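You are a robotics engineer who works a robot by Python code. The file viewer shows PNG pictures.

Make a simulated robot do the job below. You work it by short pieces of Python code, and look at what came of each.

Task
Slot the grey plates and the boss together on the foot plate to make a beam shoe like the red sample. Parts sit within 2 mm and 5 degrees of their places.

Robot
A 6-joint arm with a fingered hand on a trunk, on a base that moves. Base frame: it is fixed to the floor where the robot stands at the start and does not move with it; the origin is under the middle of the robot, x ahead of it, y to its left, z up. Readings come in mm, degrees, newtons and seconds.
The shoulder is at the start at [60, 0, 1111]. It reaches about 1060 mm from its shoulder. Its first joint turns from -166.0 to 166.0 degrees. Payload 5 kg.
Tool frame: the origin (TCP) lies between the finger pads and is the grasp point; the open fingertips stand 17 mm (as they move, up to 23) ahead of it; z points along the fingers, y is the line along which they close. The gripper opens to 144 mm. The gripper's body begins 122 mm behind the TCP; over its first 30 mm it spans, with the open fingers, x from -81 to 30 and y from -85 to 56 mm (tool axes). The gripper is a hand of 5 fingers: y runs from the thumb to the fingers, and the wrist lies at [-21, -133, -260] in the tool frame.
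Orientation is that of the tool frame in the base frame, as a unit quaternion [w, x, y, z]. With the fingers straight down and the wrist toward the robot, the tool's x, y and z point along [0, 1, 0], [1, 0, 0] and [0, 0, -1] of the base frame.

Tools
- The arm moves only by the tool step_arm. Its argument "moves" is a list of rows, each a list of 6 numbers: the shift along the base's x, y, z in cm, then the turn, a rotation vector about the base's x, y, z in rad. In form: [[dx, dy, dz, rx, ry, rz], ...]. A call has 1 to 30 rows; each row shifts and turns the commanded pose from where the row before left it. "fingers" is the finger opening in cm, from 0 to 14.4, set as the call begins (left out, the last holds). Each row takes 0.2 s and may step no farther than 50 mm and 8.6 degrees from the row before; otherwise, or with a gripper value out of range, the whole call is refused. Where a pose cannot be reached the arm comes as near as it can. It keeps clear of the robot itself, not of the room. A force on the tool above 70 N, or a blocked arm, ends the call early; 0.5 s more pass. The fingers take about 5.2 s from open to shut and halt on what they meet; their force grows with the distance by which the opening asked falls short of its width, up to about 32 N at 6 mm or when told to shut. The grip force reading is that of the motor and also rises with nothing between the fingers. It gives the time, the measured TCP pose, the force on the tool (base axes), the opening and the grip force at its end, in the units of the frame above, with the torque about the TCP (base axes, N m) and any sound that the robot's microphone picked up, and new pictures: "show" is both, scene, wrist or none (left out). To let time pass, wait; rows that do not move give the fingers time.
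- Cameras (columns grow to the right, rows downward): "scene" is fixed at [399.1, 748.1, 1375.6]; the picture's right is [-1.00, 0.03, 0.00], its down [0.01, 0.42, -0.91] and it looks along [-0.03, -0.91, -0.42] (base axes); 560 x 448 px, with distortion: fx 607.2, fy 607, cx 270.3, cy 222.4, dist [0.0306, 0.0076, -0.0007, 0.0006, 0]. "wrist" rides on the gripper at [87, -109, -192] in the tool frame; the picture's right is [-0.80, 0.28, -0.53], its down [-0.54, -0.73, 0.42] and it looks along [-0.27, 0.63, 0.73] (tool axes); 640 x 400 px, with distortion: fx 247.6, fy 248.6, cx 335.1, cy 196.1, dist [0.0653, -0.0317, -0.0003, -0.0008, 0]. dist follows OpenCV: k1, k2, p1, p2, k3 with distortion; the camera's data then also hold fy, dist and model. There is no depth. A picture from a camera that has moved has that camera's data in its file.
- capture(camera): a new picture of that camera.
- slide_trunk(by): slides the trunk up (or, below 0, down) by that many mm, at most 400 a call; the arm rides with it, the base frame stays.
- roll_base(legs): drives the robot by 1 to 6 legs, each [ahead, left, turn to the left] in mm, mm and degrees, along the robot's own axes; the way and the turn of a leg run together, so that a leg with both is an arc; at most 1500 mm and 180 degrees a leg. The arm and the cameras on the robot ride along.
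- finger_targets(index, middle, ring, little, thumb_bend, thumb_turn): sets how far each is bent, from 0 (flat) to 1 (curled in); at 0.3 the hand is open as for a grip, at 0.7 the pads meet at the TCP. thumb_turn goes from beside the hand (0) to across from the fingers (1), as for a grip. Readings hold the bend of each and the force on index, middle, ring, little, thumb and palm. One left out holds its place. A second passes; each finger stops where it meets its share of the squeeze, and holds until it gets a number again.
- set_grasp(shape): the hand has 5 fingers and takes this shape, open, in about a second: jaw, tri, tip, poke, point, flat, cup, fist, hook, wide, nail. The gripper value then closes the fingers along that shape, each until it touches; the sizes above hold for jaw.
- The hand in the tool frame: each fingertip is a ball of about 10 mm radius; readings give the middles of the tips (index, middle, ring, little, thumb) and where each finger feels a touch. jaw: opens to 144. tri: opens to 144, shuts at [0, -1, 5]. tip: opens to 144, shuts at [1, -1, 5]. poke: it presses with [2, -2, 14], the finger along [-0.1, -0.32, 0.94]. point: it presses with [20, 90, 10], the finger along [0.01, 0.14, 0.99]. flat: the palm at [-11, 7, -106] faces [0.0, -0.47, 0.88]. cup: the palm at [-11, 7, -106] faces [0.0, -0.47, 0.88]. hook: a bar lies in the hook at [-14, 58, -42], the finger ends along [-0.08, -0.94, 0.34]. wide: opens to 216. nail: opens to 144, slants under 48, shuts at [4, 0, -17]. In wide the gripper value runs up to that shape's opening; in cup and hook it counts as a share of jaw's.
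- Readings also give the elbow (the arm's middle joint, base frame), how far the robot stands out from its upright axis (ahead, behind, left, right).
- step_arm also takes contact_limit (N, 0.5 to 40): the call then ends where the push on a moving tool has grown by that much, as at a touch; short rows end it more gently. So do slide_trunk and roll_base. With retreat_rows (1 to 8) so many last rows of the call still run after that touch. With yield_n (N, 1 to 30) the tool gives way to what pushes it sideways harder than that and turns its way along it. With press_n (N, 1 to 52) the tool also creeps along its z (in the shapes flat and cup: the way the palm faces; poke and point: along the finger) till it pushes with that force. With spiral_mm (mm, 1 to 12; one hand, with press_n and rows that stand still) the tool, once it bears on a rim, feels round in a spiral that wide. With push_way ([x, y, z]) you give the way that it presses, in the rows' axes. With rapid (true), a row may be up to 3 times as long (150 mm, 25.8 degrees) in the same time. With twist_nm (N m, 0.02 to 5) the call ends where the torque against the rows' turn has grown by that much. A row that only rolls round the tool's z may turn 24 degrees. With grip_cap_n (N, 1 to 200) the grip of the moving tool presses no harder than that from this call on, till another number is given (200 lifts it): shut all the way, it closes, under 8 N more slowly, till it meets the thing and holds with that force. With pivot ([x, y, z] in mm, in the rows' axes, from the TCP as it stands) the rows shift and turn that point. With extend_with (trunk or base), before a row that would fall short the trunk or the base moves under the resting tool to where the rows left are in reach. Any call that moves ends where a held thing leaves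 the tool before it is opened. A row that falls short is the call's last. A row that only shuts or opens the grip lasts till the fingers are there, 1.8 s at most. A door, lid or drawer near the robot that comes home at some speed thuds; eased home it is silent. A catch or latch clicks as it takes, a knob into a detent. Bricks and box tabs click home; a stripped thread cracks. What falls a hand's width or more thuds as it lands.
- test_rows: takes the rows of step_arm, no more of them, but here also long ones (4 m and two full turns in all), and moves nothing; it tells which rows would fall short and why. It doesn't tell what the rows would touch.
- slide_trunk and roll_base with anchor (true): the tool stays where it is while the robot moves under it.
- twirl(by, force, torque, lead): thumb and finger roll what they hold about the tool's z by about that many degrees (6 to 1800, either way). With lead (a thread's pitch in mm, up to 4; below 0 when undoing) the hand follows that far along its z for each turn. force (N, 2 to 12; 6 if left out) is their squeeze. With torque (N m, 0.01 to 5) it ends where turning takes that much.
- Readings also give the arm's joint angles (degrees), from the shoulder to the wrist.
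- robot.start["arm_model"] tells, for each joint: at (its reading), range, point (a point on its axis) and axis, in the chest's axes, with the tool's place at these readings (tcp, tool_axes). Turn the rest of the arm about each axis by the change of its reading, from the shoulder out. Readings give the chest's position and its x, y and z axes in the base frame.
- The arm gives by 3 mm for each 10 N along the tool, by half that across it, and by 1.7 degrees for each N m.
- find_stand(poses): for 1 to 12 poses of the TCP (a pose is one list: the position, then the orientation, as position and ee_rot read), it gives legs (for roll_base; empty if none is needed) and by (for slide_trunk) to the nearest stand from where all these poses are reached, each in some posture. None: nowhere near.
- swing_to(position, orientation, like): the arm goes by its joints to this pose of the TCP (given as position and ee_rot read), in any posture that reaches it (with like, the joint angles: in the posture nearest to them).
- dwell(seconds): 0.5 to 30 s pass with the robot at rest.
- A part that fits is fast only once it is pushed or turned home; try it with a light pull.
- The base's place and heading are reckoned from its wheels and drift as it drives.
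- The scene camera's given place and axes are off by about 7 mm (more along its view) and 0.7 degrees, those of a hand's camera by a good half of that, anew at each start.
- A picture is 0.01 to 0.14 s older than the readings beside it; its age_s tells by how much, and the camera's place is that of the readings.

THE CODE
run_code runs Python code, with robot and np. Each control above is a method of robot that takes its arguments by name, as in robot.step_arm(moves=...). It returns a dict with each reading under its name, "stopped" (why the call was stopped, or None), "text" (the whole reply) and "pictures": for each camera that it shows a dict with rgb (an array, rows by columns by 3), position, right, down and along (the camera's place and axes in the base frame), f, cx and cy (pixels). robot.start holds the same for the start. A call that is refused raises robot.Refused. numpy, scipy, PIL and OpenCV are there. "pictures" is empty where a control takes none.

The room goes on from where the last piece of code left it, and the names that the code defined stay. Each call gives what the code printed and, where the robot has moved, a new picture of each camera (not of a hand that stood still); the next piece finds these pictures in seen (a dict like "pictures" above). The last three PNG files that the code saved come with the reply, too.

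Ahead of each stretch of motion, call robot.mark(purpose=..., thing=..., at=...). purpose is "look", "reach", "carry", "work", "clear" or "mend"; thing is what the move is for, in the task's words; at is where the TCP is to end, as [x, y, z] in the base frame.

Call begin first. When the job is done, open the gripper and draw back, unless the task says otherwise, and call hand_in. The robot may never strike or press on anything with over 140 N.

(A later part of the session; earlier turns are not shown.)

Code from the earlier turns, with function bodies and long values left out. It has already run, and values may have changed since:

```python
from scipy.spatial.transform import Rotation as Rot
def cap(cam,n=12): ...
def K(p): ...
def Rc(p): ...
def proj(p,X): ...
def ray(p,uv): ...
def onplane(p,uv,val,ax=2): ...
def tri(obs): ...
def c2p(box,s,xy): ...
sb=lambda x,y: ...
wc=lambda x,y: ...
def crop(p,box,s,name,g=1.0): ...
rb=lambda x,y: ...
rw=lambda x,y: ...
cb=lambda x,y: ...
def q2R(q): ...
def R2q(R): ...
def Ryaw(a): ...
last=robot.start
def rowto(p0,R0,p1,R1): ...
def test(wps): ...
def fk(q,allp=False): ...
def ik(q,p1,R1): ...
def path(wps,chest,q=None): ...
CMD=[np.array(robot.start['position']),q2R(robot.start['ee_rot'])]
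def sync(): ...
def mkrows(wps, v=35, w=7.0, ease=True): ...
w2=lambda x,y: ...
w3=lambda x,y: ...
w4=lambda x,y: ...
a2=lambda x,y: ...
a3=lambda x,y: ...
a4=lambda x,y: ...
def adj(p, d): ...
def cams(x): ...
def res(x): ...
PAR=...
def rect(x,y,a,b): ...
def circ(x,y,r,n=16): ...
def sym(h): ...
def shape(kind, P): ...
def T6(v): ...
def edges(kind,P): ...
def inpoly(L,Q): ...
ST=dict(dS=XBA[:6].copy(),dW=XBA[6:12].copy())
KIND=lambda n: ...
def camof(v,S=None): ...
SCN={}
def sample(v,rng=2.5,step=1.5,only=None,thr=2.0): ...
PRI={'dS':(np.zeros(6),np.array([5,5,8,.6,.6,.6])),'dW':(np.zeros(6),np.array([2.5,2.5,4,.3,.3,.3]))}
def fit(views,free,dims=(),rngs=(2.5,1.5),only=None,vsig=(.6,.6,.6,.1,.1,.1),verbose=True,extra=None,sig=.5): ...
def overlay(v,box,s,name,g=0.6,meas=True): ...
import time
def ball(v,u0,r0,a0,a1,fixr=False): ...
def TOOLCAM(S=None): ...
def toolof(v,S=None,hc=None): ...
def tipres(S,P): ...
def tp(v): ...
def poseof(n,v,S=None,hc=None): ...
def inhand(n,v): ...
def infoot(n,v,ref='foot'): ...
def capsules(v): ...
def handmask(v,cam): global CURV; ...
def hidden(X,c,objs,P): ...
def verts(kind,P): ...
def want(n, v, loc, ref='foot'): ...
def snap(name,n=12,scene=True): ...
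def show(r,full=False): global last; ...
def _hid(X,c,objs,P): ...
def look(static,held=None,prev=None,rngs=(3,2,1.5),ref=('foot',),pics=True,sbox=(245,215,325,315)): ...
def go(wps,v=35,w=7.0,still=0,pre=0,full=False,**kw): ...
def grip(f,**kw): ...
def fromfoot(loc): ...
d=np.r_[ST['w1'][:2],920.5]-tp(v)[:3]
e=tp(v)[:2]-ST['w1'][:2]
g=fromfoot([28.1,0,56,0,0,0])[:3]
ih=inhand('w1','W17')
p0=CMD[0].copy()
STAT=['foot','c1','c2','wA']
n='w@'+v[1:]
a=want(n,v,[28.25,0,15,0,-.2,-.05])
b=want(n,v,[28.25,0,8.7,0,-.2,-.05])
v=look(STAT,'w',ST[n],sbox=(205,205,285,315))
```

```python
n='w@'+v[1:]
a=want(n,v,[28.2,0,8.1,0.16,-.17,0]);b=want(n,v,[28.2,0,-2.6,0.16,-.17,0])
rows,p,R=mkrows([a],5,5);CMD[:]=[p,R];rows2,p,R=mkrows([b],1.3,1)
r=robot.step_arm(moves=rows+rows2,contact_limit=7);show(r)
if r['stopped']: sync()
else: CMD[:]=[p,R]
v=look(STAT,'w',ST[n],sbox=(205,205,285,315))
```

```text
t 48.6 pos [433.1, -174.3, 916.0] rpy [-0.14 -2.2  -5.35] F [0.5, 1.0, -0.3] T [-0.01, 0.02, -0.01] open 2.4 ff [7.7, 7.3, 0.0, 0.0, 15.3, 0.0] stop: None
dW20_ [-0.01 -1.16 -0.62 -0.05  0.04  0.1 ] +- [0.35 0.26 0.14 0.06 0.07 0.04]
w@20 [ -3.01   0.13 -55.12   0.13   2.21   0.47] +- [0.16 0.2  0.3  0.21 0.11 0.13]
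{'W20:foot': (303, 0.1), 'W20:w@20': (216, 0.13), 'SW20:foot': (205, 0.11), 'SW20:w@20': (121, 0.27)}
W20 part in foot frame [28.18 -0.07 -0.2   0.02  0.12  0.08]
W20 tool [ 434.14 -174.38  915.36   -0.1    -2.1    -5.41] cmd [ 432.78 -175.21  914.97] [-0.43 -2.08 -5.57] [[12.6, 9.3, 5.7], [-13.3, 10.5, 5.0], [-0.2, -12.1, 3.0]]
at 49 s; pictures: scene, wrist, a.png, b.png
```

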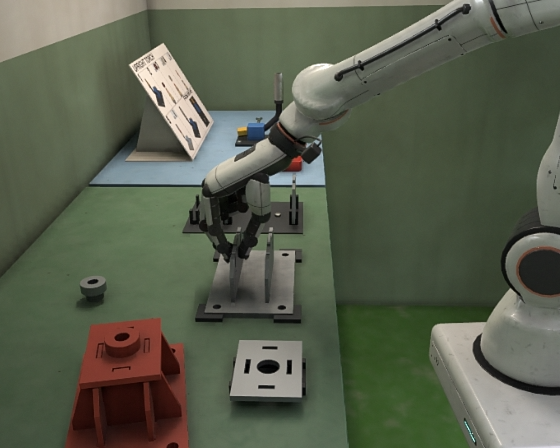

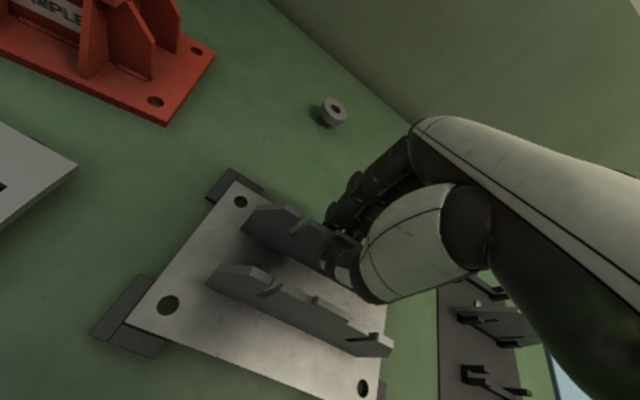

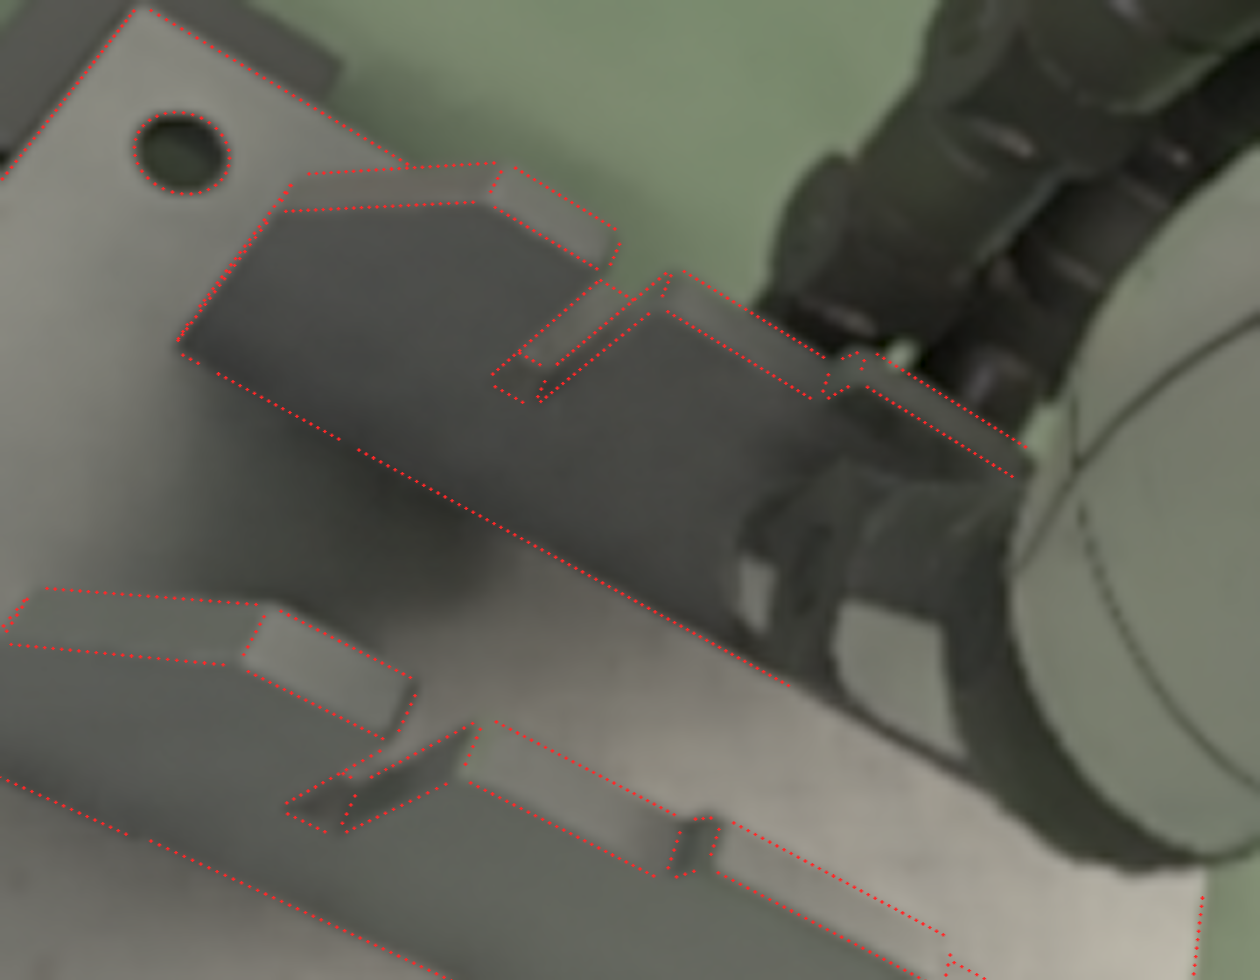

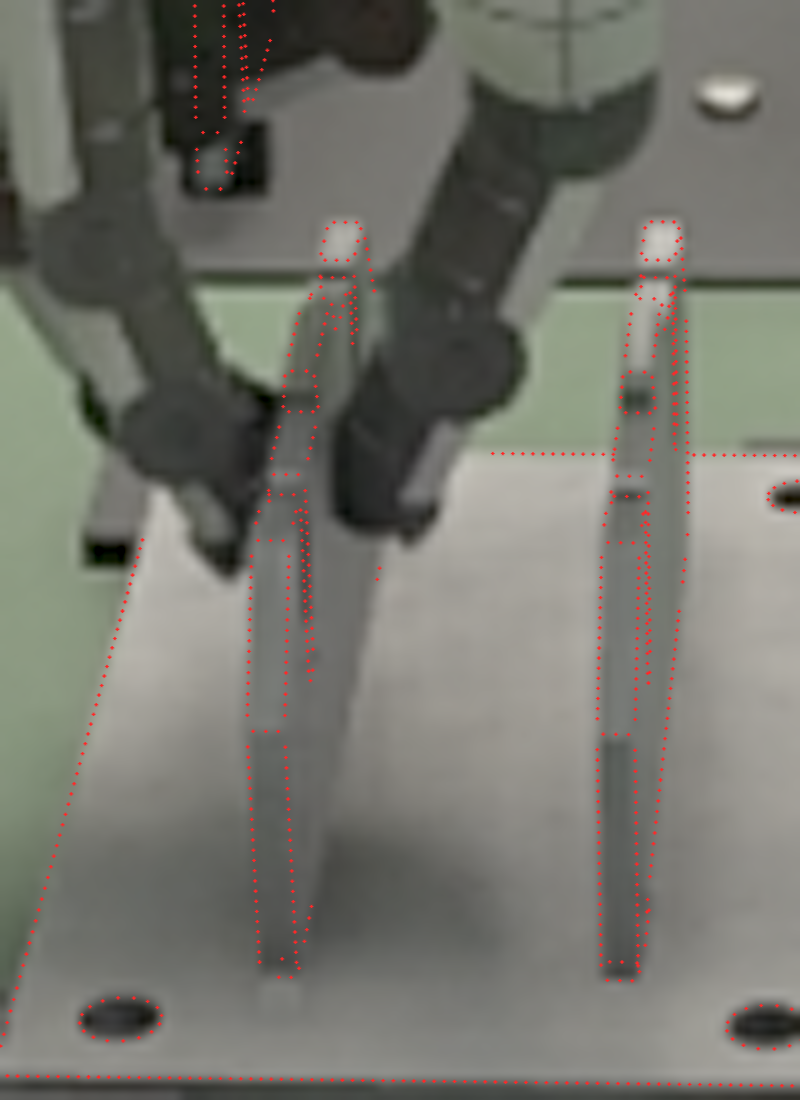

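```python
robot.mark(purpose='clear',thing='second long grey plate',at=[433,-175,971])
grip(2.0)
assert last['opening']>15
go([(CMD[0]+[0,0,56],Ryaw(-5.1))],v=16)
ST['wB']=fromfoot([28.1,0,0,0,0,0]);STAT=['foot','c1','c2','wA','wB']
v=look(STAT,pics=False)
fit([v,'S'+v],['d'+v+'_','wA','wB'],only=['foot','wA','wB']);print(infoot('wA',v),infoot('wB',v))
overlay(v,(180,190,400,400),5,'a.png',meas=False)
robot.mark(purpose='reach',thing='first grey cross plate in the rack',at=[454.5,-467.4,926])
go([([454.0,-460,977],Ryaw(-5.1)),([453.6,-467.8,968],Ryaw(-5.1)),([453.6,-467.8,960],Ryaw(-5.1))],v=38)
v=look(STAT,pics=False,ref=('foot','c1','c2'))
```

```text
t 50.5 pos [433.3, -174.4, 915.9] rpy [-0.07 -1.95 -5.35] F [-0.3, 0.2, -0.7] T [-0.02, 0.0, 0.01] open 20.0 ff [0.1, 0.1, 0.1, 0.1, 0.0, 0.0] stop: None
    mean force: [-0.18, 0.08, -0.15]
t 52.1 pos [433.4, -174.4, 969.1] rpy [-0.15 -0.33 -4.78] F [-0.6, -0.2, -0.8] T [0.0, 0.03, -0.01] open 20.0 ff [0.1, 0.1, 0.0, 0.1, 0.0, 0.0] stop: None
W21 tool [ 434.11 -173.62  968.67   -0.06   -0.31   -4.88] cmd [ 432.78 -175.21  970.97] [ 0.   0.  -5.1] [[12.2, 20.2, 6.0], [-11.9, 19.8, 5.9], [0.7, -20.1, 3.9]]
dW21_ [-0.43 -0.02 -0.17 -0.02 -0.04  0.11] +- [0.36 0.29 0.17 0.05 0.06 0.04]
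wA [ 377.23 -169.32  860.23    0.18   -0.17   -5.26] +- [0.08 0.27 0.36 0.23 0.09 0.06]
wB [ 433.03 -174.58  860.33   -0.26   -0.41   -5.  ] +- [0.13 0.25 0.36 0.25 0.13 0.1 ]
{'W21:foot': (346, 0.11), 'W21:wA': (248, 0.2), 'W21:wB': (171, 0.14), 'SW21:foot': (233, 0.1), 'SW21:wA': (163, 0.28), 'SW21:wB': (154, 0.21)}
[-27.97  -0.06  -0.13   0.19  -0.16  -0.23] [28.07 -0.41 -0.03 -0.26 -0.41  0.03]
t 55.1 pos [452.6, -467.6, 958.9] rpy [-0.15 -0.33 -4.78] F [0.1, -0.4, -0.3] T [0.02, 0.02, -0.01] open 20.0 ff [0.0, 0.0, 0.0, 0.0, 0.0, 0.0] stop: None
W22 tool [ 453.46 -467.47  959.01    0.09   -0.29   -4.82] cmd [ 453.6 -467.8  960. ] [ 0.   0.  -5.1] [[12.2, 20.2, 6.0], [-11.9, 19.8, 5.9], [0.7, -20.1, 3.9]]
at 55 s; pictures: scene, wrist, a.png
```

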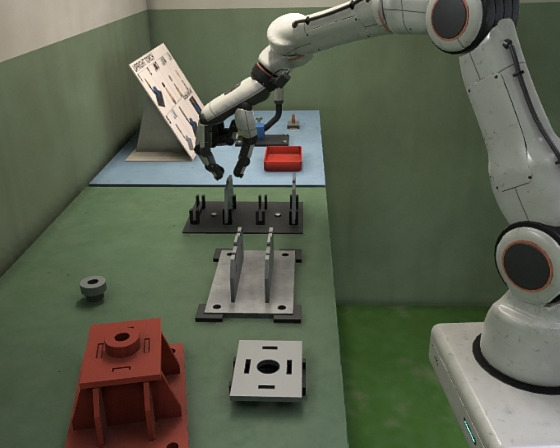

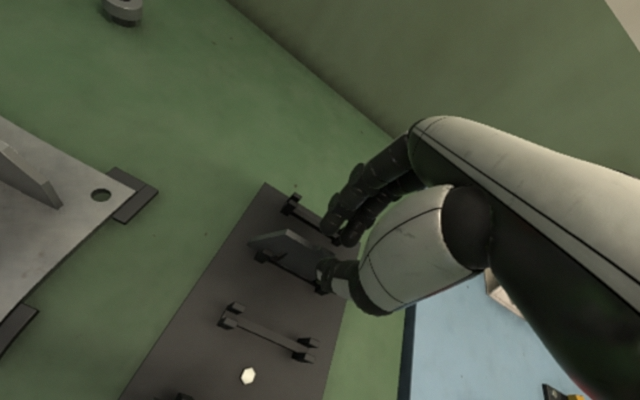

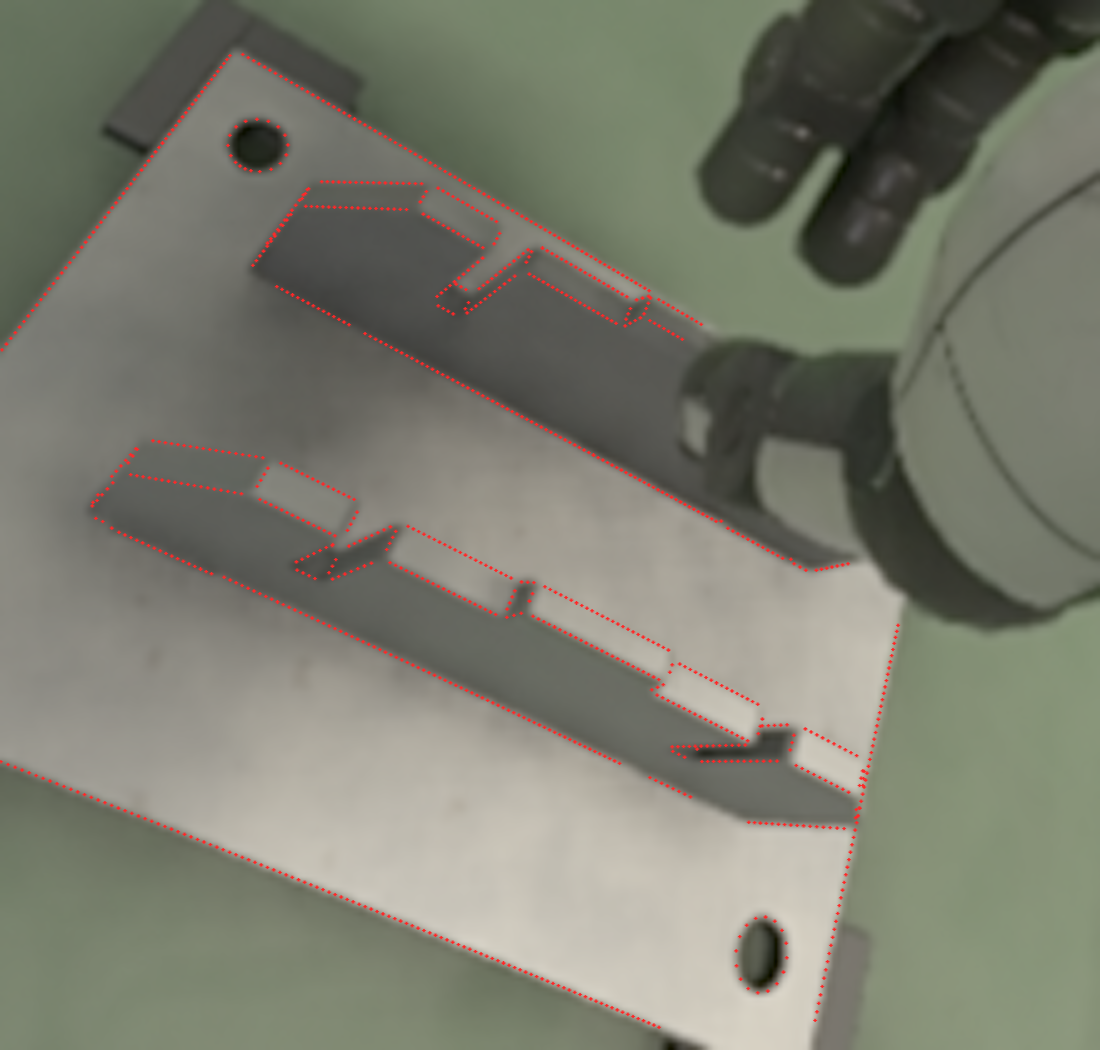

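```python
d=np.r_[ST['c2'][:2]+[.3,0],926.3]-tp(v)[:3]
go([(CMD[0]+d*[1,1,.35],Ryaw(-5.25)),(CMD[0]+d,Ryaw(-5.25))],v=12)
v=look(STAT,pics=False,ref=('foot','c1','c2'))
e=tp(v)[:2]-ST['c2'][:2];print(e)
assert abs(e[0])<1.6
ih=inhand('c2',v);print(ih)
grip(0,grip_cap_n=18)
assert last['finger forces'][4]>10
g=fromfoot([0,-41.96,-ih[2],0,0,0])[:3]
robot.mark(purpose='carry',thing='first grey cross plate',at=[float(a) for a in g.round(1)])
p0=CMD[0].copy()
go([(p0+[0,0,36],CMD[1])],v=11)
assert last['wrist_force'][2]<-2
go([(p0+[0,25,75],Ryaw(0)),(g+[0,-40,104],Ryaw(80)),(g+[0,0,97],Ryaw(85)),(g+[0,0,88],Ryaw(85))],v=30,w=7.5)
STAT=['foot','c1','wA','wB']
v=look(STAT,'c',ih+[-2,0,0,0,1.5,0.5],rngs=(4,3,2,1.5),sbox=(205,175,305,275),ref=('foot','wA','wB'))
overlay(v,(150,130,420,400),4,'c.png',meas=False)
```

```text
t 56.3 pos [455.7, -467.6, 926.9] rpy [ 0.17 -0.15 -5.19] F [-0.7, 0.1, 0.2] T [-0.04, -0.01, -0.03] open 20.0 ff [0.0, 0.0, 0.1, 0.1, 0.1, 0.1] stop: None
W23 tool [ 456.24 -467.14  926.47    0.19   -0.24   -5.21] cmd [ 454.96 -467.76  927.29] [ 0.    0.   -5.25] [[12.2, 20.2, 6.0], [-11.9, 19.8, 5.9], [0.7, -20.1, 3.9]]
[1.73 0.29]
Traceback (most recent call last):
  File "code31", line 6, in <module>
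    assert abs(e[0])<1.6
           ^^^^^^^^^^^^^
AssertionError
at 56 s; pictures: scene, wrist
```

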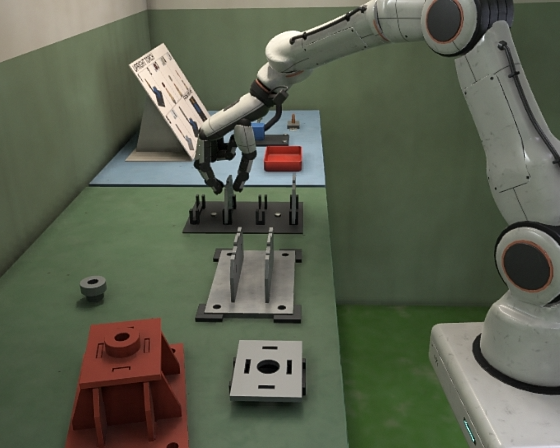

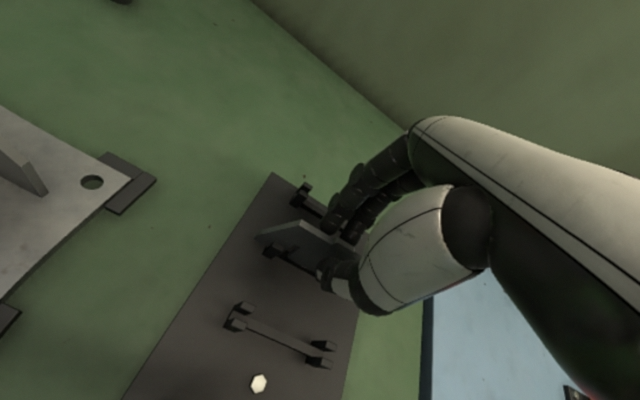

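```python
ih=inhand('c2',v);print(ih)
grip(0,grip_cap_n=18)
assert last['finger forces'][4]>10
g=fromfoot([0,-41.96,-ih[2],0,0,0])[:3]
robot.mark(purpose='carry',thing='first grey cross plate',at=[float(a) for a in g.round(1)])
p0=CMD[0].copy()
go([(p0+[-.4,0,36],CMD[1])],v=11)
assert last['wrist_force'][2]<-2
go([(p0+[0,25,75],Ryaw(0)),(g+[0,-40,104],Ryaw(80)),(g+[0,0,97],Ryaw(85)),(g+[0,0,88],Ryaw(85))],v=30,w=7.5)
STAT=['foot','c1','wA','wB']
v=look(STAT,'c',ih+[-1,0,0,0,1.5,0.5],rngs=(4,3,2,1.5),sbox=(205,175,305,275),ref=('foot','wA','wB'))
overlay(v,(150,130,420,400),4,'c.png',meas=False)
```

```text
[ -1.96  -0.66 -63.07  -0.16   0.28   0.16]
t 57.8 pos [456.3, -468.9, 926.7] rpy [ 0.17 -0.15 -5.19] F [0.5, 0.0, -0.9] T [0.01, -0.07, -0.05] open 0.9 ff [10.3, 7.3, 0.0, 0.0, 16.9, 0.0] stop: None
    mean force: [0.03, -0.13, 0.07]
t 59.3 pos [454.4, -468.0, 962.9] rpy [ 0.17 -0.15 -5.19] F [-0.7, 0.7, -3.3] T [-0.02, -0.02, 0.0] open 0.8 ff [9.3, 7.9, 0.1, 0.0, 17.0, 0.0] stop: None
t 63.3 pos [402.8, -212.0, 1009.0] rpy [ 0.01 -0.23 85.3 ] F [0.4, 0.2, -3.8] T [0.02, 0.01, 0.01] open 0.0 ff [9.0, 7.1, 0.0, 0.0, 15.9, 0.1] stop: None
dW24_ [ 0.83 -1.3   1.13 -0.11  0.13  0.03] +- [0.33 0.37 0.2  0.06 0.05 0.04]
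c@24 [ -4.53  -1.48 -62.38  -0.57   2.54   2.43] +- [0.15 0.15 0.24 0.19 0.13 0.18]
{'W24:foot': (290, 0.11), 'W24:wA': (151, 0.15), 'W24:wB': (92, 0.21), 'W24:c@24': (169, 0.18), 'SW24:foot': (232, 0.1), 'SW24:wA': (161, 0.29), 'SW24:wB': (156, 0.2), 'SW24:c@24': (208, 0.23)}
W24 part in foot frame [  3.29 -42.47  85.67  -0.59   2.33  92.67]
W24 tool [ 403.5  -209.88 1008.43   -0.02   -0.2    85.21] cmd [ 401.41 -213.51 1011.44] [ 0.  0. 85.] [[11.6, 7.7, 5.9], [-12.1, 11.0, 4.7], [-0.9, -13.0, 3.5]]
at 63 s; pictures: scene, wrist, a.png, b.png, c.png
```

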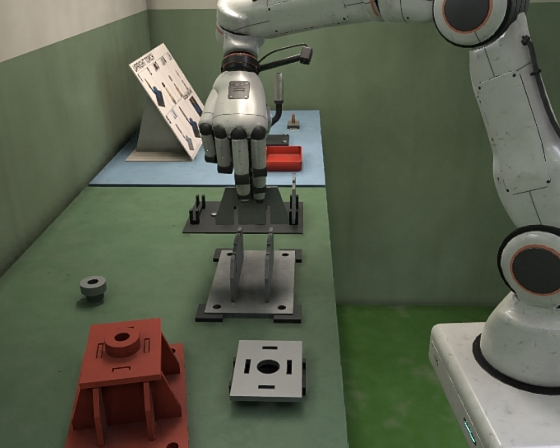

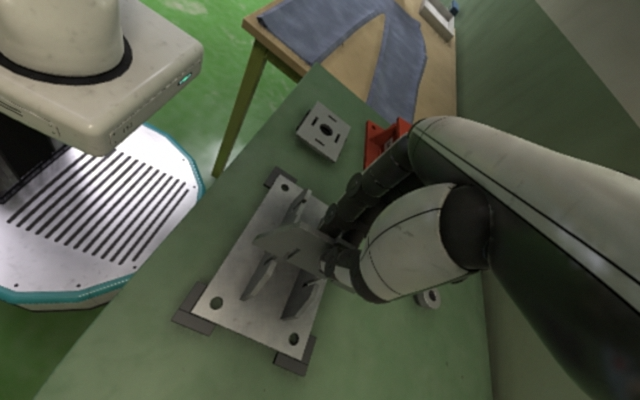

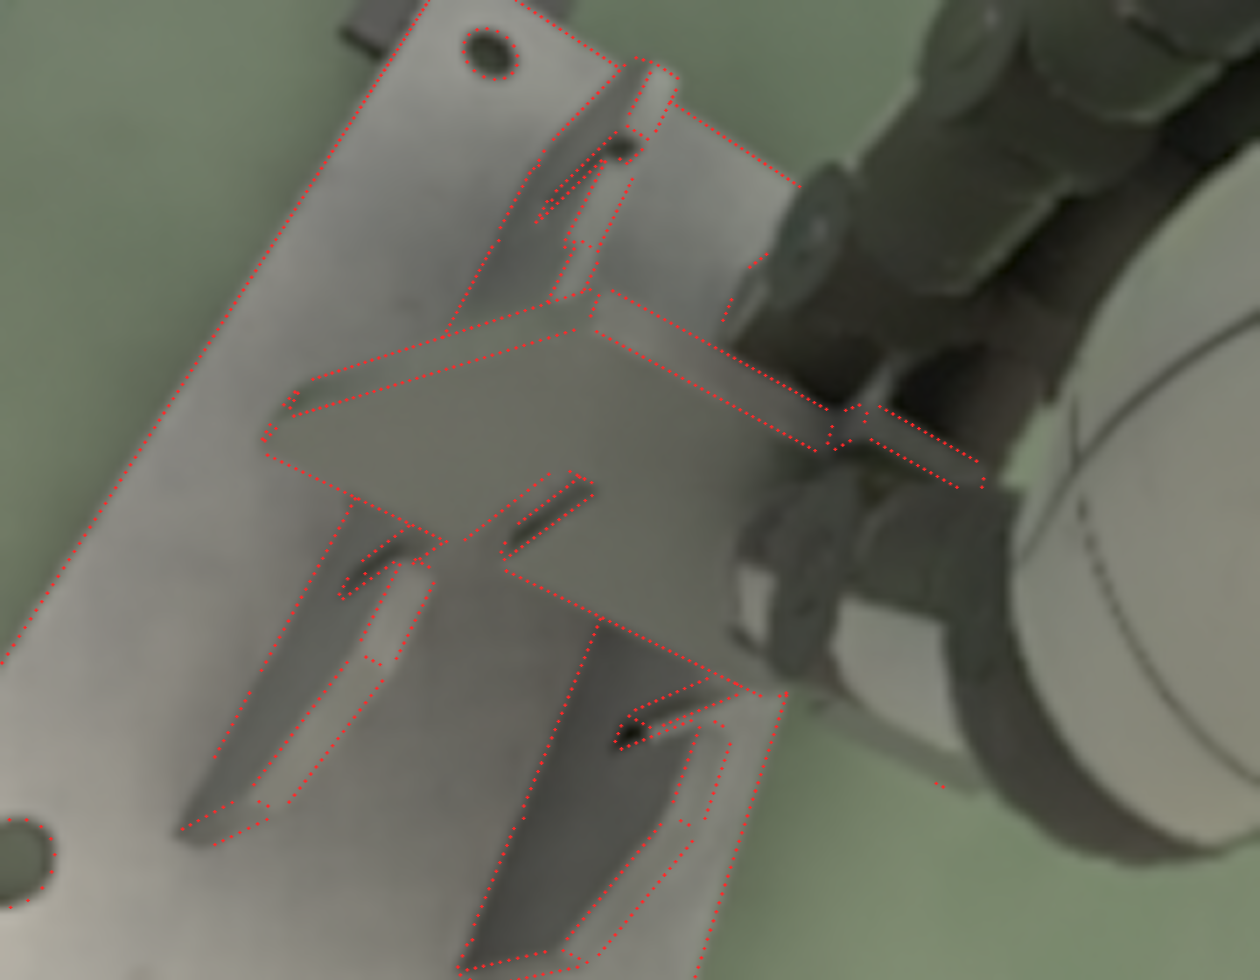

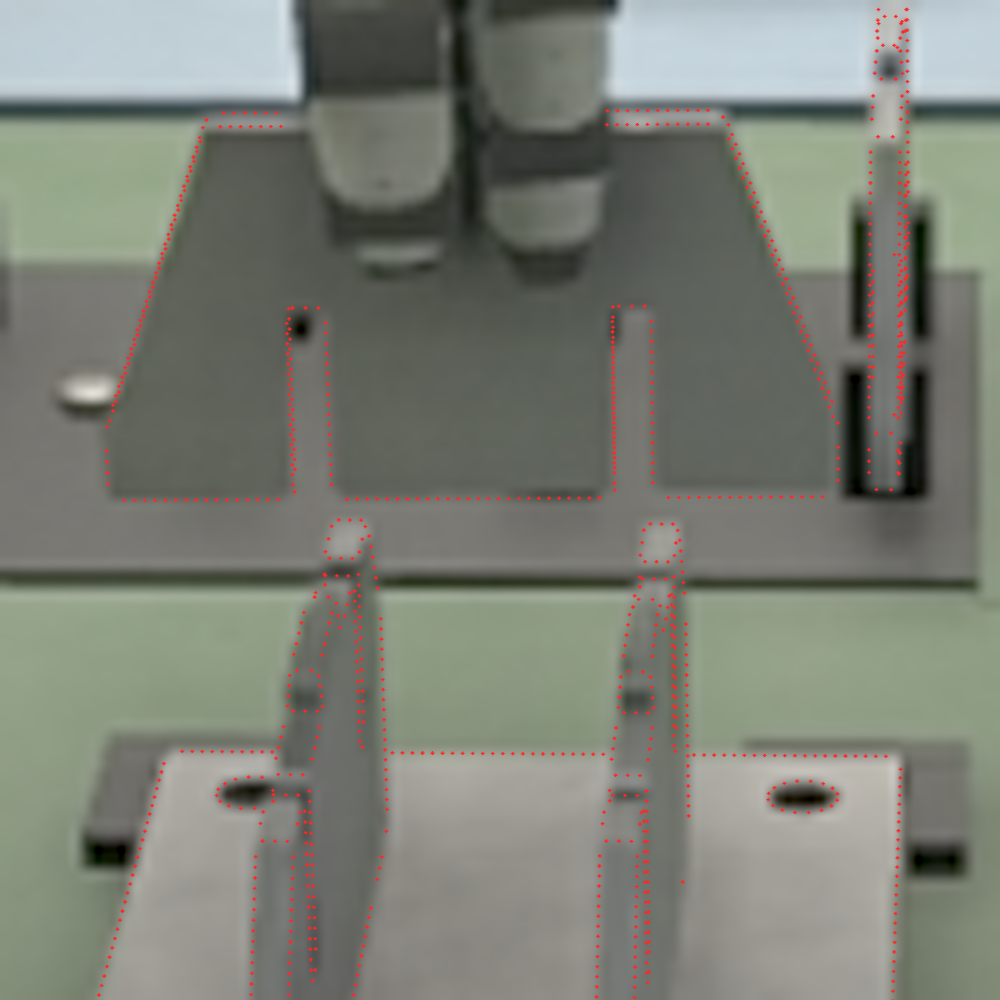

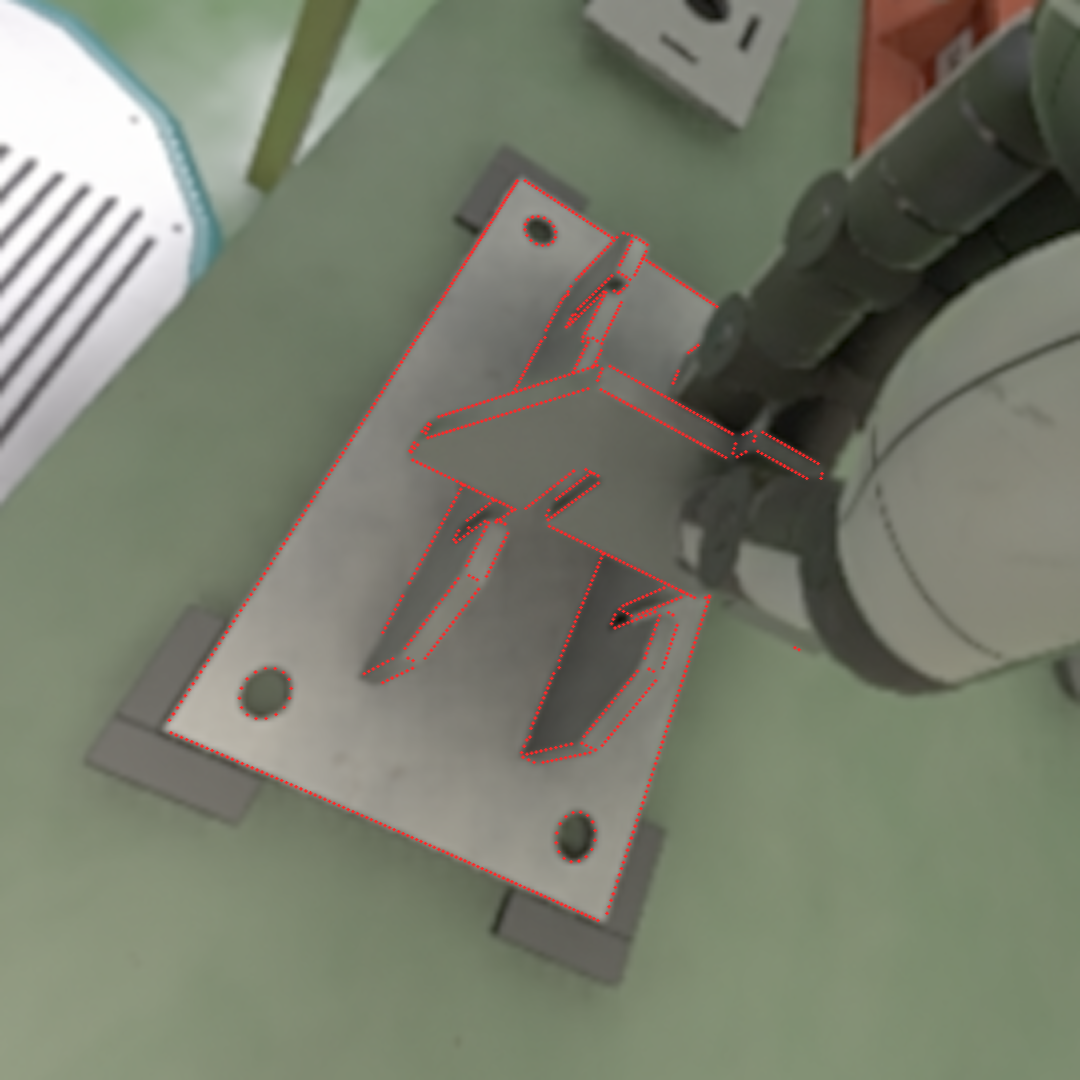

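```python
cS=camof('S0')
X,e=tri([(cS,cb(263,135)),(camof('W8'),c2p((0,0),4,(346,622))),(camof('W10'),(141,132))]);print(X,e)
cc=onplane(cS,[cb(263,135),cb(829,145),cb(828,653),cb(180,638)],X[2]);print(cc,np.linalg.norm(cc-np.roll(cc,1,0),axis=1))
dv=(cc[3]-cc[0]+cc[2]-cc[1]);ST['k']=np.r_[cc.mean(0),0,0,-np.degrees(np.arctan2(dv[0],dv[1]))]
PAR['kL']=np.linalg.norm(dv)/4;PAR['kW']=np.linalg.norm(cc[0]-cc[1]+cc[3]-cc[2])/4
PRI['k']=(ST['k'].copy(),np.array([10,10,10,.03,.03,3]))
for u in ['S0','W8','W10','W13','W15','W18','W21','W24']: SCN[u]=SCN[u]+['k']
fit(['S0','W8','W10','W13','W15','W18','W24'],['k'],['kW','kL','kr','kw','kl1','kl2'],only=['k'],rngs=(4,2.5,1.5))
def onfoot(names):
    def ex(S,P):
        Rf,tf=T6(S['foot']);r=[]
        for n,(x,y,a) in names.items():
            R,t=T6(S[n]);l=Rf.T@(t-tf);e=Rot.from_matrix(Rf.T@R).as_euler('xyz',degrees=True)
            r+=[(l[0]-x*P['sx'])/.2,(l[1]-y*P['cy'])/.3,l[2]/.05,e[0]/.02,e[1]/.04,(e[2]-a)/.2]
        return np.array(r)
    return ex
for u in ['SW15','SW21','SW24']: SCN[u]=[n for n in SCN[u] if n not in('k',)]
V3=['S0','W2','W3','W4','W5','W7','W8','W10','W15','W16','W17','W18','W20','W21','W22','W24','SW21','SW24']
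ex2=onfoot(dict(wA=(-1,0,0),wB=(1,0,0)))
t0=time.time()
fit(V3,['dS','dW']+['d'+u+'_' for u in V3 if u[0]=='W']+['foot','c1','c2','w1','w2','wA','wB','k','w@7','w@8','w@10','w@18','w@20','c@24'],['t','wL','we','wT','cy','ww','wsb','wtab','tabh','sy','cL','ce','cT','sx','ctab','csb','cw','H','fW','fL','hx','hy','hr','sw','sl','tc','kW','kL','kr','kw','kl1','kl2'],extra=lambda S,P:np.r_[tipres(S,P),ex2(S,P)],rngs=(1.5,1.5))
print(time.time()-t0,infoot('c@24','W24'),infoot('wA','W24'),infoot('wB','W24'))
overlay('W10',(0,40,260,230),5,'a.png',meas=False)
```

```text
[427.44  27.23 871.92] [array([0.2, 0.1]), array([0. , 0.2]), array([ 0.3, -0.4])]
[[427.73  26.92 871.92]
 [337.74  35.21 871.92]
 [347.89 154.84 871.92]
 [437.9  146.55 871.92]] [120.07  90.37 120.07  90.4 ]
k [387.94  91.05 872.35   0.01  -0.01  -5.01] +- [0.03 0.04 0.05 0.03 0.03 0.04]
{'kW': (45.1, 0.03), 'kL': (60.15, 0.04), 'kr': (15.26, 0.05), 'kw': (3.2, 0.03), 'kl1': (15.24, 0.12), 'kl2': (10.35, 0.12)}
{'S0:k': (236, 0.12), 'W8:k': (79, 0.16), 'W10:k': (174, 0.06), 'W13:k': (155, 0.06), 'W15:k': (186, 0.08), 'W18:k': (77, 0.07), 'W24:k': (161, 0.19)}
dS [ 0.19 -0.82 -7.82  0.65 -0.29  0.97] +- [1.25 0.89 1.41 0.04 0.06 0.05]
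dW [-1.47  2.53  6.03 -0.2  -0.45  0.36] +- [0.34 0.36 0.54 0.05 0.05 0.05]
dW2_ [ 0.62 -0.09  0.13  0.06  0.01  0.14] +- [0.39 0.39 0.37 0.05 0.05 0.04]
dW3_ [-0.28 -0.17  0.57  0.03  0.04 -0.04] +- [0.3  0.31 0.26 0.05 0.05 0.03]
dW4_ [-0.49 -0.41 -0.04 -0.01 -0.08 -0.07] +- [0.35 0.35 0.3  0.06 0.06 0.04]
dW5_ [-0.71  0.53  0.32  0.03 -0.02 -0.04] +- [0.3  0.31 0.28 0.06 0.06 0.04]
dW7_ [-0.14 -0.11  0.78  0.07 -0.07  0.01] +- [0.36 0.35 0.31 0.06 0.07 0.04]
dW8_ [ 1.52  0.84 -0.25 -0.07  0.02 -0.12] +- [0.28 0.3  0.21 0.05 0.05 0.03]
dW10_ [-0.68 -0.17  0.12  0.05 -0.02 -0.08] +- [0.29 0.29 0.21 0.05 0.05 0.03]
dW15_ [-0.09  0.3   0.34 -0.06 -0.06 -0.07] +- [0.28 0.29 0.22 0.04 0.04 0.03]
dW16_ [ 0.34  0.39 -0.15 -0.04  0.09  0.15] +- [0.29 0.28 0.24 0.04 0.05 0.03]
dW17_ [ 1.04 -0.04 -0.84 -0.02  0.13  0.01] +- [0.26 0.26 0.23 0.04 0.05 0.03]
dW18_ [-0.39 -0.38 -0.31 -0.05  0.    0.02] +- [0.26 0.25 0.21 0.04 0.04 0.03]
dW20_ [ 0.25 -0.67 -0.5   0.01  0.03  0.04] +- [0.28 0.24 0.22 0.04 0.05 0.04]
dW21_ [-0.3   0.18  0.2  -0.03 -0.05  0.04] +- [0.27 0.27 0.22 0.04 0.04 0.03]
dW22_ [-0.48  0.32 -0.4  -0.01 -0.05 -0.04] +- [0.36 0.32 0.34 0.06 0.07 0.04]
dW24_ [ 0.5  -0.12  0.32 -0.01  0.1   0.09] +- [0.42 0.45 0.39 0.05 0.05 0.05]
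foot [ 405.12 -172.72  860.24   -0.01   -0.01   -4.99] +- [0.38 0.38 0.53 0.02 0.02 0.06]
c1 [ 315.18 -456.19  863.77   -0.01    0.     -5.03] +- [0.39 0.44 0.58 0.05 0.05 0.07]
c2 [ 454.48 -467.75  863.35    0.06    0.27   -5.02] +- [0.4  0.43 0.56 0.05 0.07 0.08]
w1 [ 384.9  -461.91  863.9     0.      0.02   -5.  ] +- [0.39 0.42 0.56 0.05 0.07 0.07]
w2 [ 523.91 -473.78  863.54   -0.      0.34   -5.12] +- [0.46 0.45 0.62 0.05 0.1  0.11]
wA [ 377.29 -170.48  860.24   -0.01   -0.03   -5.22] +- [0.38 0.39 0.53 0.03 0.04 0.06]
wB [ 432.87 -175.42  860.23   -0.01   -0.05   -4.92] +- [0.38 0.39 0.53 0.03 0.04 0.07]
k [387.84  89.56 872.19   0.01   0.    -4.98] +- [0.55 0.55 0.56 0.03 0.03 0.07]
w@7 [  0.16  -1.73 -57.32   0.     0.61   1.43] +- [0.78 0.83 1.69 0.55 0.3  0.36]
w@8 [ -0.75  -2.02 -55.89  -0.18   0.74   0.64] +- [0.49 0.46 0.99 0.22 0.17 0.17]
w@10 [ -1.1   -2.64 -56.05  -0.3    1.25   0.13] +- [0.6  0.44 1.24 0.33 0.22 0.22]
w@18 [ -2.61  -0.39 -55.53   0.3    2.02   0.42] +- [0.63 0.47 1.31 0.39 0.24 0.26]
w@20 [ -3.21  -0.52 -54.53  -0.     2.39   0.45] +- [0.56 0.43 1.18 0.33 0.21 0.22]
c@24 [ -4.39  -2.01 -62.67  -0.54   2.85   2.41] +- [0.36 0.38 0.55 0.19 0.14 0.21]
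{'t': (6.0, 0.02), 'wL': (79.76, 0.1), 'we': (45.3, 0.17), 'wT': (61.85, 0.11), 'cy': (41.96, 0.06), 'ww': (7.15, 0.07), 'wsb': (34.64, 0.2), 'wtab': (14.99, 0.1), 'tabh': (7.23, 0.07), 'sy': (62.98, 0.1), 'cL': (63.67, 0.18), 'ce': (12.76, 0.58), 'cT': (43.91, 0.11), 'sx': (28.06, 0.04), 'ctab': (9.75, 0.12), 'csb': (36.57, 0.29), 'cw': (6.9, 0.15), 'H': (70.36, 0.13), 'fW': (70.19, 0.08), 'fL': (110.19, 0.12), 'hx': (52.02, 0.07), 'hy': (93.01, 0.1), 'hr': (6.74, 0.02), 'sw': (3.13, 0.03), 'sl': (11.12, 0.08), 'tc': (0.64, 0.02), 'kW': (44.98, 0.07), 'kL': (60.06, 0.09), 'kr': (15.24, 0.06), 'kw': (3.19, 0.03), 'kl1': (15.18, 0.13), 'kl2': (10.32, 0.12)}
{'S0:foot': (273, 0.1), 'S0:c1': (114, 0.44), 'S0:c2': (105, 0.23), 'S0:w1': (131, 0.38), 'S0:w2': (133, 0.23), 'S0:k': (237, 0.11), 'W2:foot': (305, 0.12), 'W2:c1': (117, 0.28), 'W2:c2': (120, 0.33), 'W2:w1': (143, 0.25), 'W2:w2': (144, 0.23), 'W3:foot': (253, 0.08), 'W3:c1': (172, 0.11), 'W3:c2': (132, 0.24), 'W3:w1': (168, 0.18), 'W3:w2': (150, 0.16), 'W4:foot': (72, 0.09), 'W4:c2': (201, 0.13), 'W4:w1': (13, 0.27), 'W4:w2': (159, 0.17), 'W5:foot': (43, 0.08), 'W5:c2': (243, 0.15), 'W5:w2': (197, 0.24), 'W7:foot': (233, 0.1), 'W7:c2': (111, 0.2), 'W7:w@7': (195, 0.17), 'W8:foot': (375, 0.09), 'W8:c1': (1, 0.25), 'W8:c2': (69, 0.15), 'W8:w1': (176, 0.21), 'W8:w@8': (242, 0.14), 'W8:k': (79, 0.05), 'W10:foot': (355, 0.09), 'W10:c1': (48, 0.2), 'W10:c2': (28, 0.3), 'W10:w1': (115, 0.22), 'W10:w@10': (223, 0.15), 'W10:k': (174, 0.06), 'W15:foot': (330, 0.09), 'W15:c1': (61, 0.23), 'W15:c2': (29, 0.21), 'W15:w1': (159, 0.21), 'W15:wA': (177, 0.16), 'W15:k': (186, 0.08), 'W16:foot': (209, 0.07), 'W16:c1': (221, 0.12), 'W16:c2': (116, 0.27), 'W16:w1': (191, 0.22), 'W16:wA': (73, 0.16), 'W17:foot': (207, 0.07), 'W17:c1': (262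, 0.15), 'W17:c2': (126, 0.17), 'W17:w1': (209, 0.21), 'W17:wA': (54, 0.15), 'W18:foot': (316, 0.09), 'W18:c2': (96, 0.21), 'W18:wA': (291, 0.15), 'W18:w@18': (238, 0.18), 'W18:k': (77, 0.05), 'W20:foot': (304, 0.1), 'W20:c2': (88, 0.23), 'W20:wA': (335, 0.16), 'W20:w@20': (215, 0.11), 'W21:foot': (327, 0.1), 'W21:c2': (132, 0.23), 'W21:wA': (251, 0.19), 'W21:wB': (172, 0.16), 'W21:k': (99, 0.05), 'W22:foot': (131, 0.08), 'W22:c2': (141, 0.19), 'W22:wB': (50, 0.16), 'W24:foot': (289, 0.11), 'W24:wA': (156, 0.15), 'W24:wB': (93, 0.16), 'W24:c@24': (166, 0.18), 'W24:k': (161, 0.16), 'SW21:foot': (232, 0.11), 'SW21:c1': (114, 0.41), 'SW21:c2': (85, 0.46), 'SW21:wA': (171, 0.26), 'SW21:wB': (155, 0.19), 'SW24:foot': (231, 0.11), 'SW24:c1': (115, 0.43), 'SW24:wA': (170, 0.29), 'SW24:wB': (161, 0.16), 'SW24:c@24': (206, 0.19)}
29.117661952972412 [  3.41 -42.43  85.4   -0.47   2.56  92.64] [-27.92  -0.19  -0.     0.    -0.02  -0.24] [27.88 -0.29 -0.02 -0.   -0.04  0.07]
at 63 s; pictures: a.png
```

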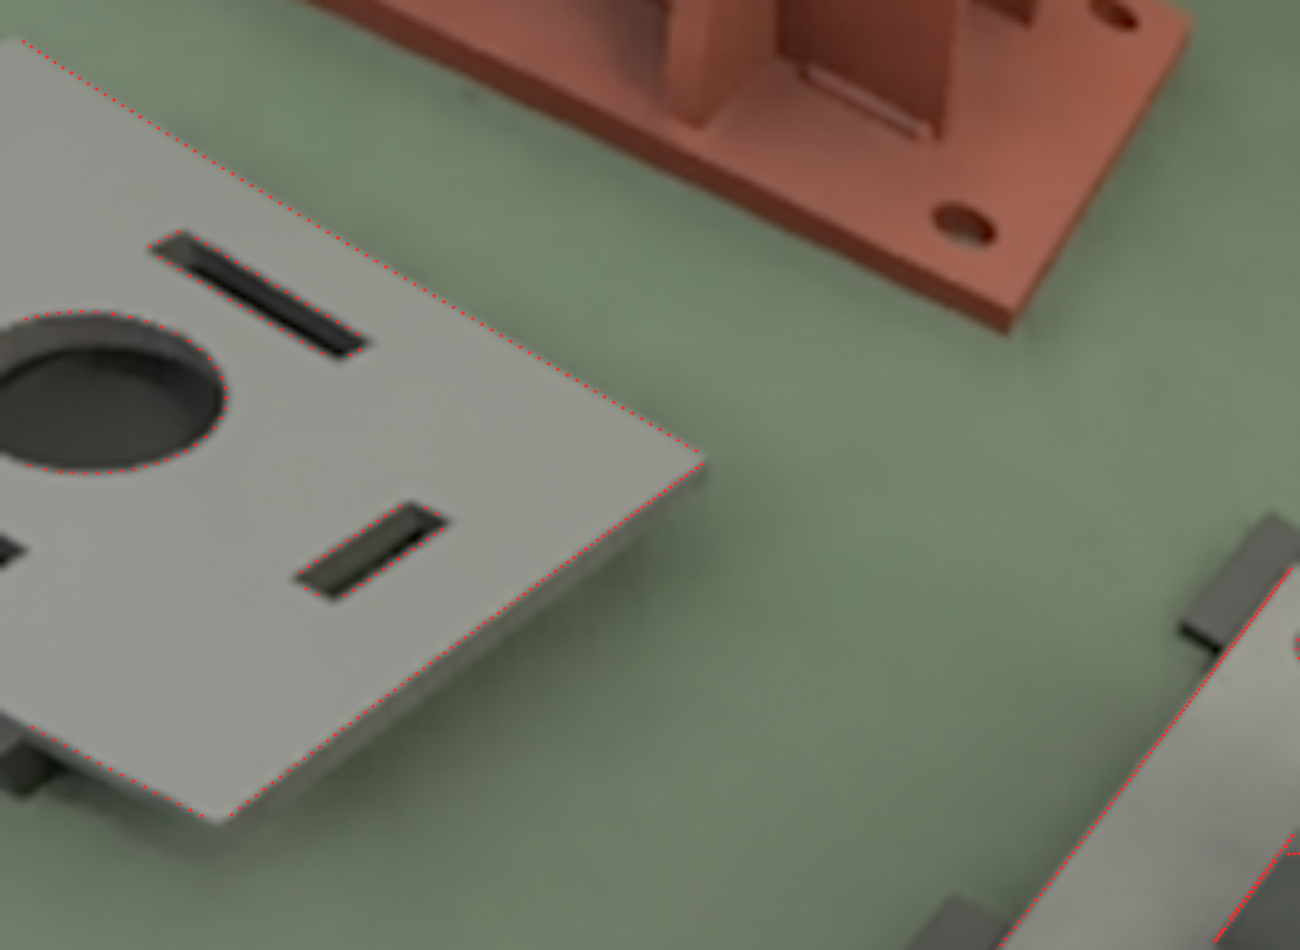

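```python
v='W24';n='c@24'
a=want(n,v,[0,-42.2,80,0,0,90]);b=want(n,v,[0,-42.2,72.5,0,0,90])
go([a,b],v=3,w=1.5)
SB=(205,185,305,290);REF=('foot','wA','wB')
v=look(STAT,'c',ST[n],sbox=SB,ref=REF)
```

```text
t 64.9 pos [396.8, -214.5, 996.3] rpy [ 0.78 -3.05 82.4 ] F [-0.4, 0.2, -4.6] T [0.04, 0.02, 0.01] open 0.0 ff [8.8, 7.0, 0.2, 0.0, 15.9, 0.1] stop: None
dW25_ [ 0.35 -0.66  0.34 -0.02 -0.01 -0.07] +- [0.33 0.36 0.19 0.06 0.05 0.04]
c@25 [ -3.73  -2.31 -64.54  -0.7    3.25   2.54] +- [0.16 0.15 0.23 0.19 0.15 0.2 ]
{'W25:foot': (290, 0.1), 'W25:wA': (161, 0.19), 'W25:wB': (92, 0.19), 'W25:c@25': (174, 0.21), 'SW25:foot': (231, 0.1), 'SW25:wA': (165, 0.27), 'SW25:wB': (156, 0.18), 'SW25:c@25': (211, 0.3)}
W25 part in foot frame [ -1.94 -42.17  71.17   0.01   0.16  89.92]
W25 tool [ 398.18 -214.07  996.09    0.83   -3.05   82.34] cmd [ 398.5  -215.76  998.67] [ 0.59 -2.54 82.34] [[11.6, 7.7, 5.9], [-12.1, 11.0, 4.7], [-0.9, -13.0, 3.5]]
at 65 s; pictures: scene, wrist, a.png, b.png
```

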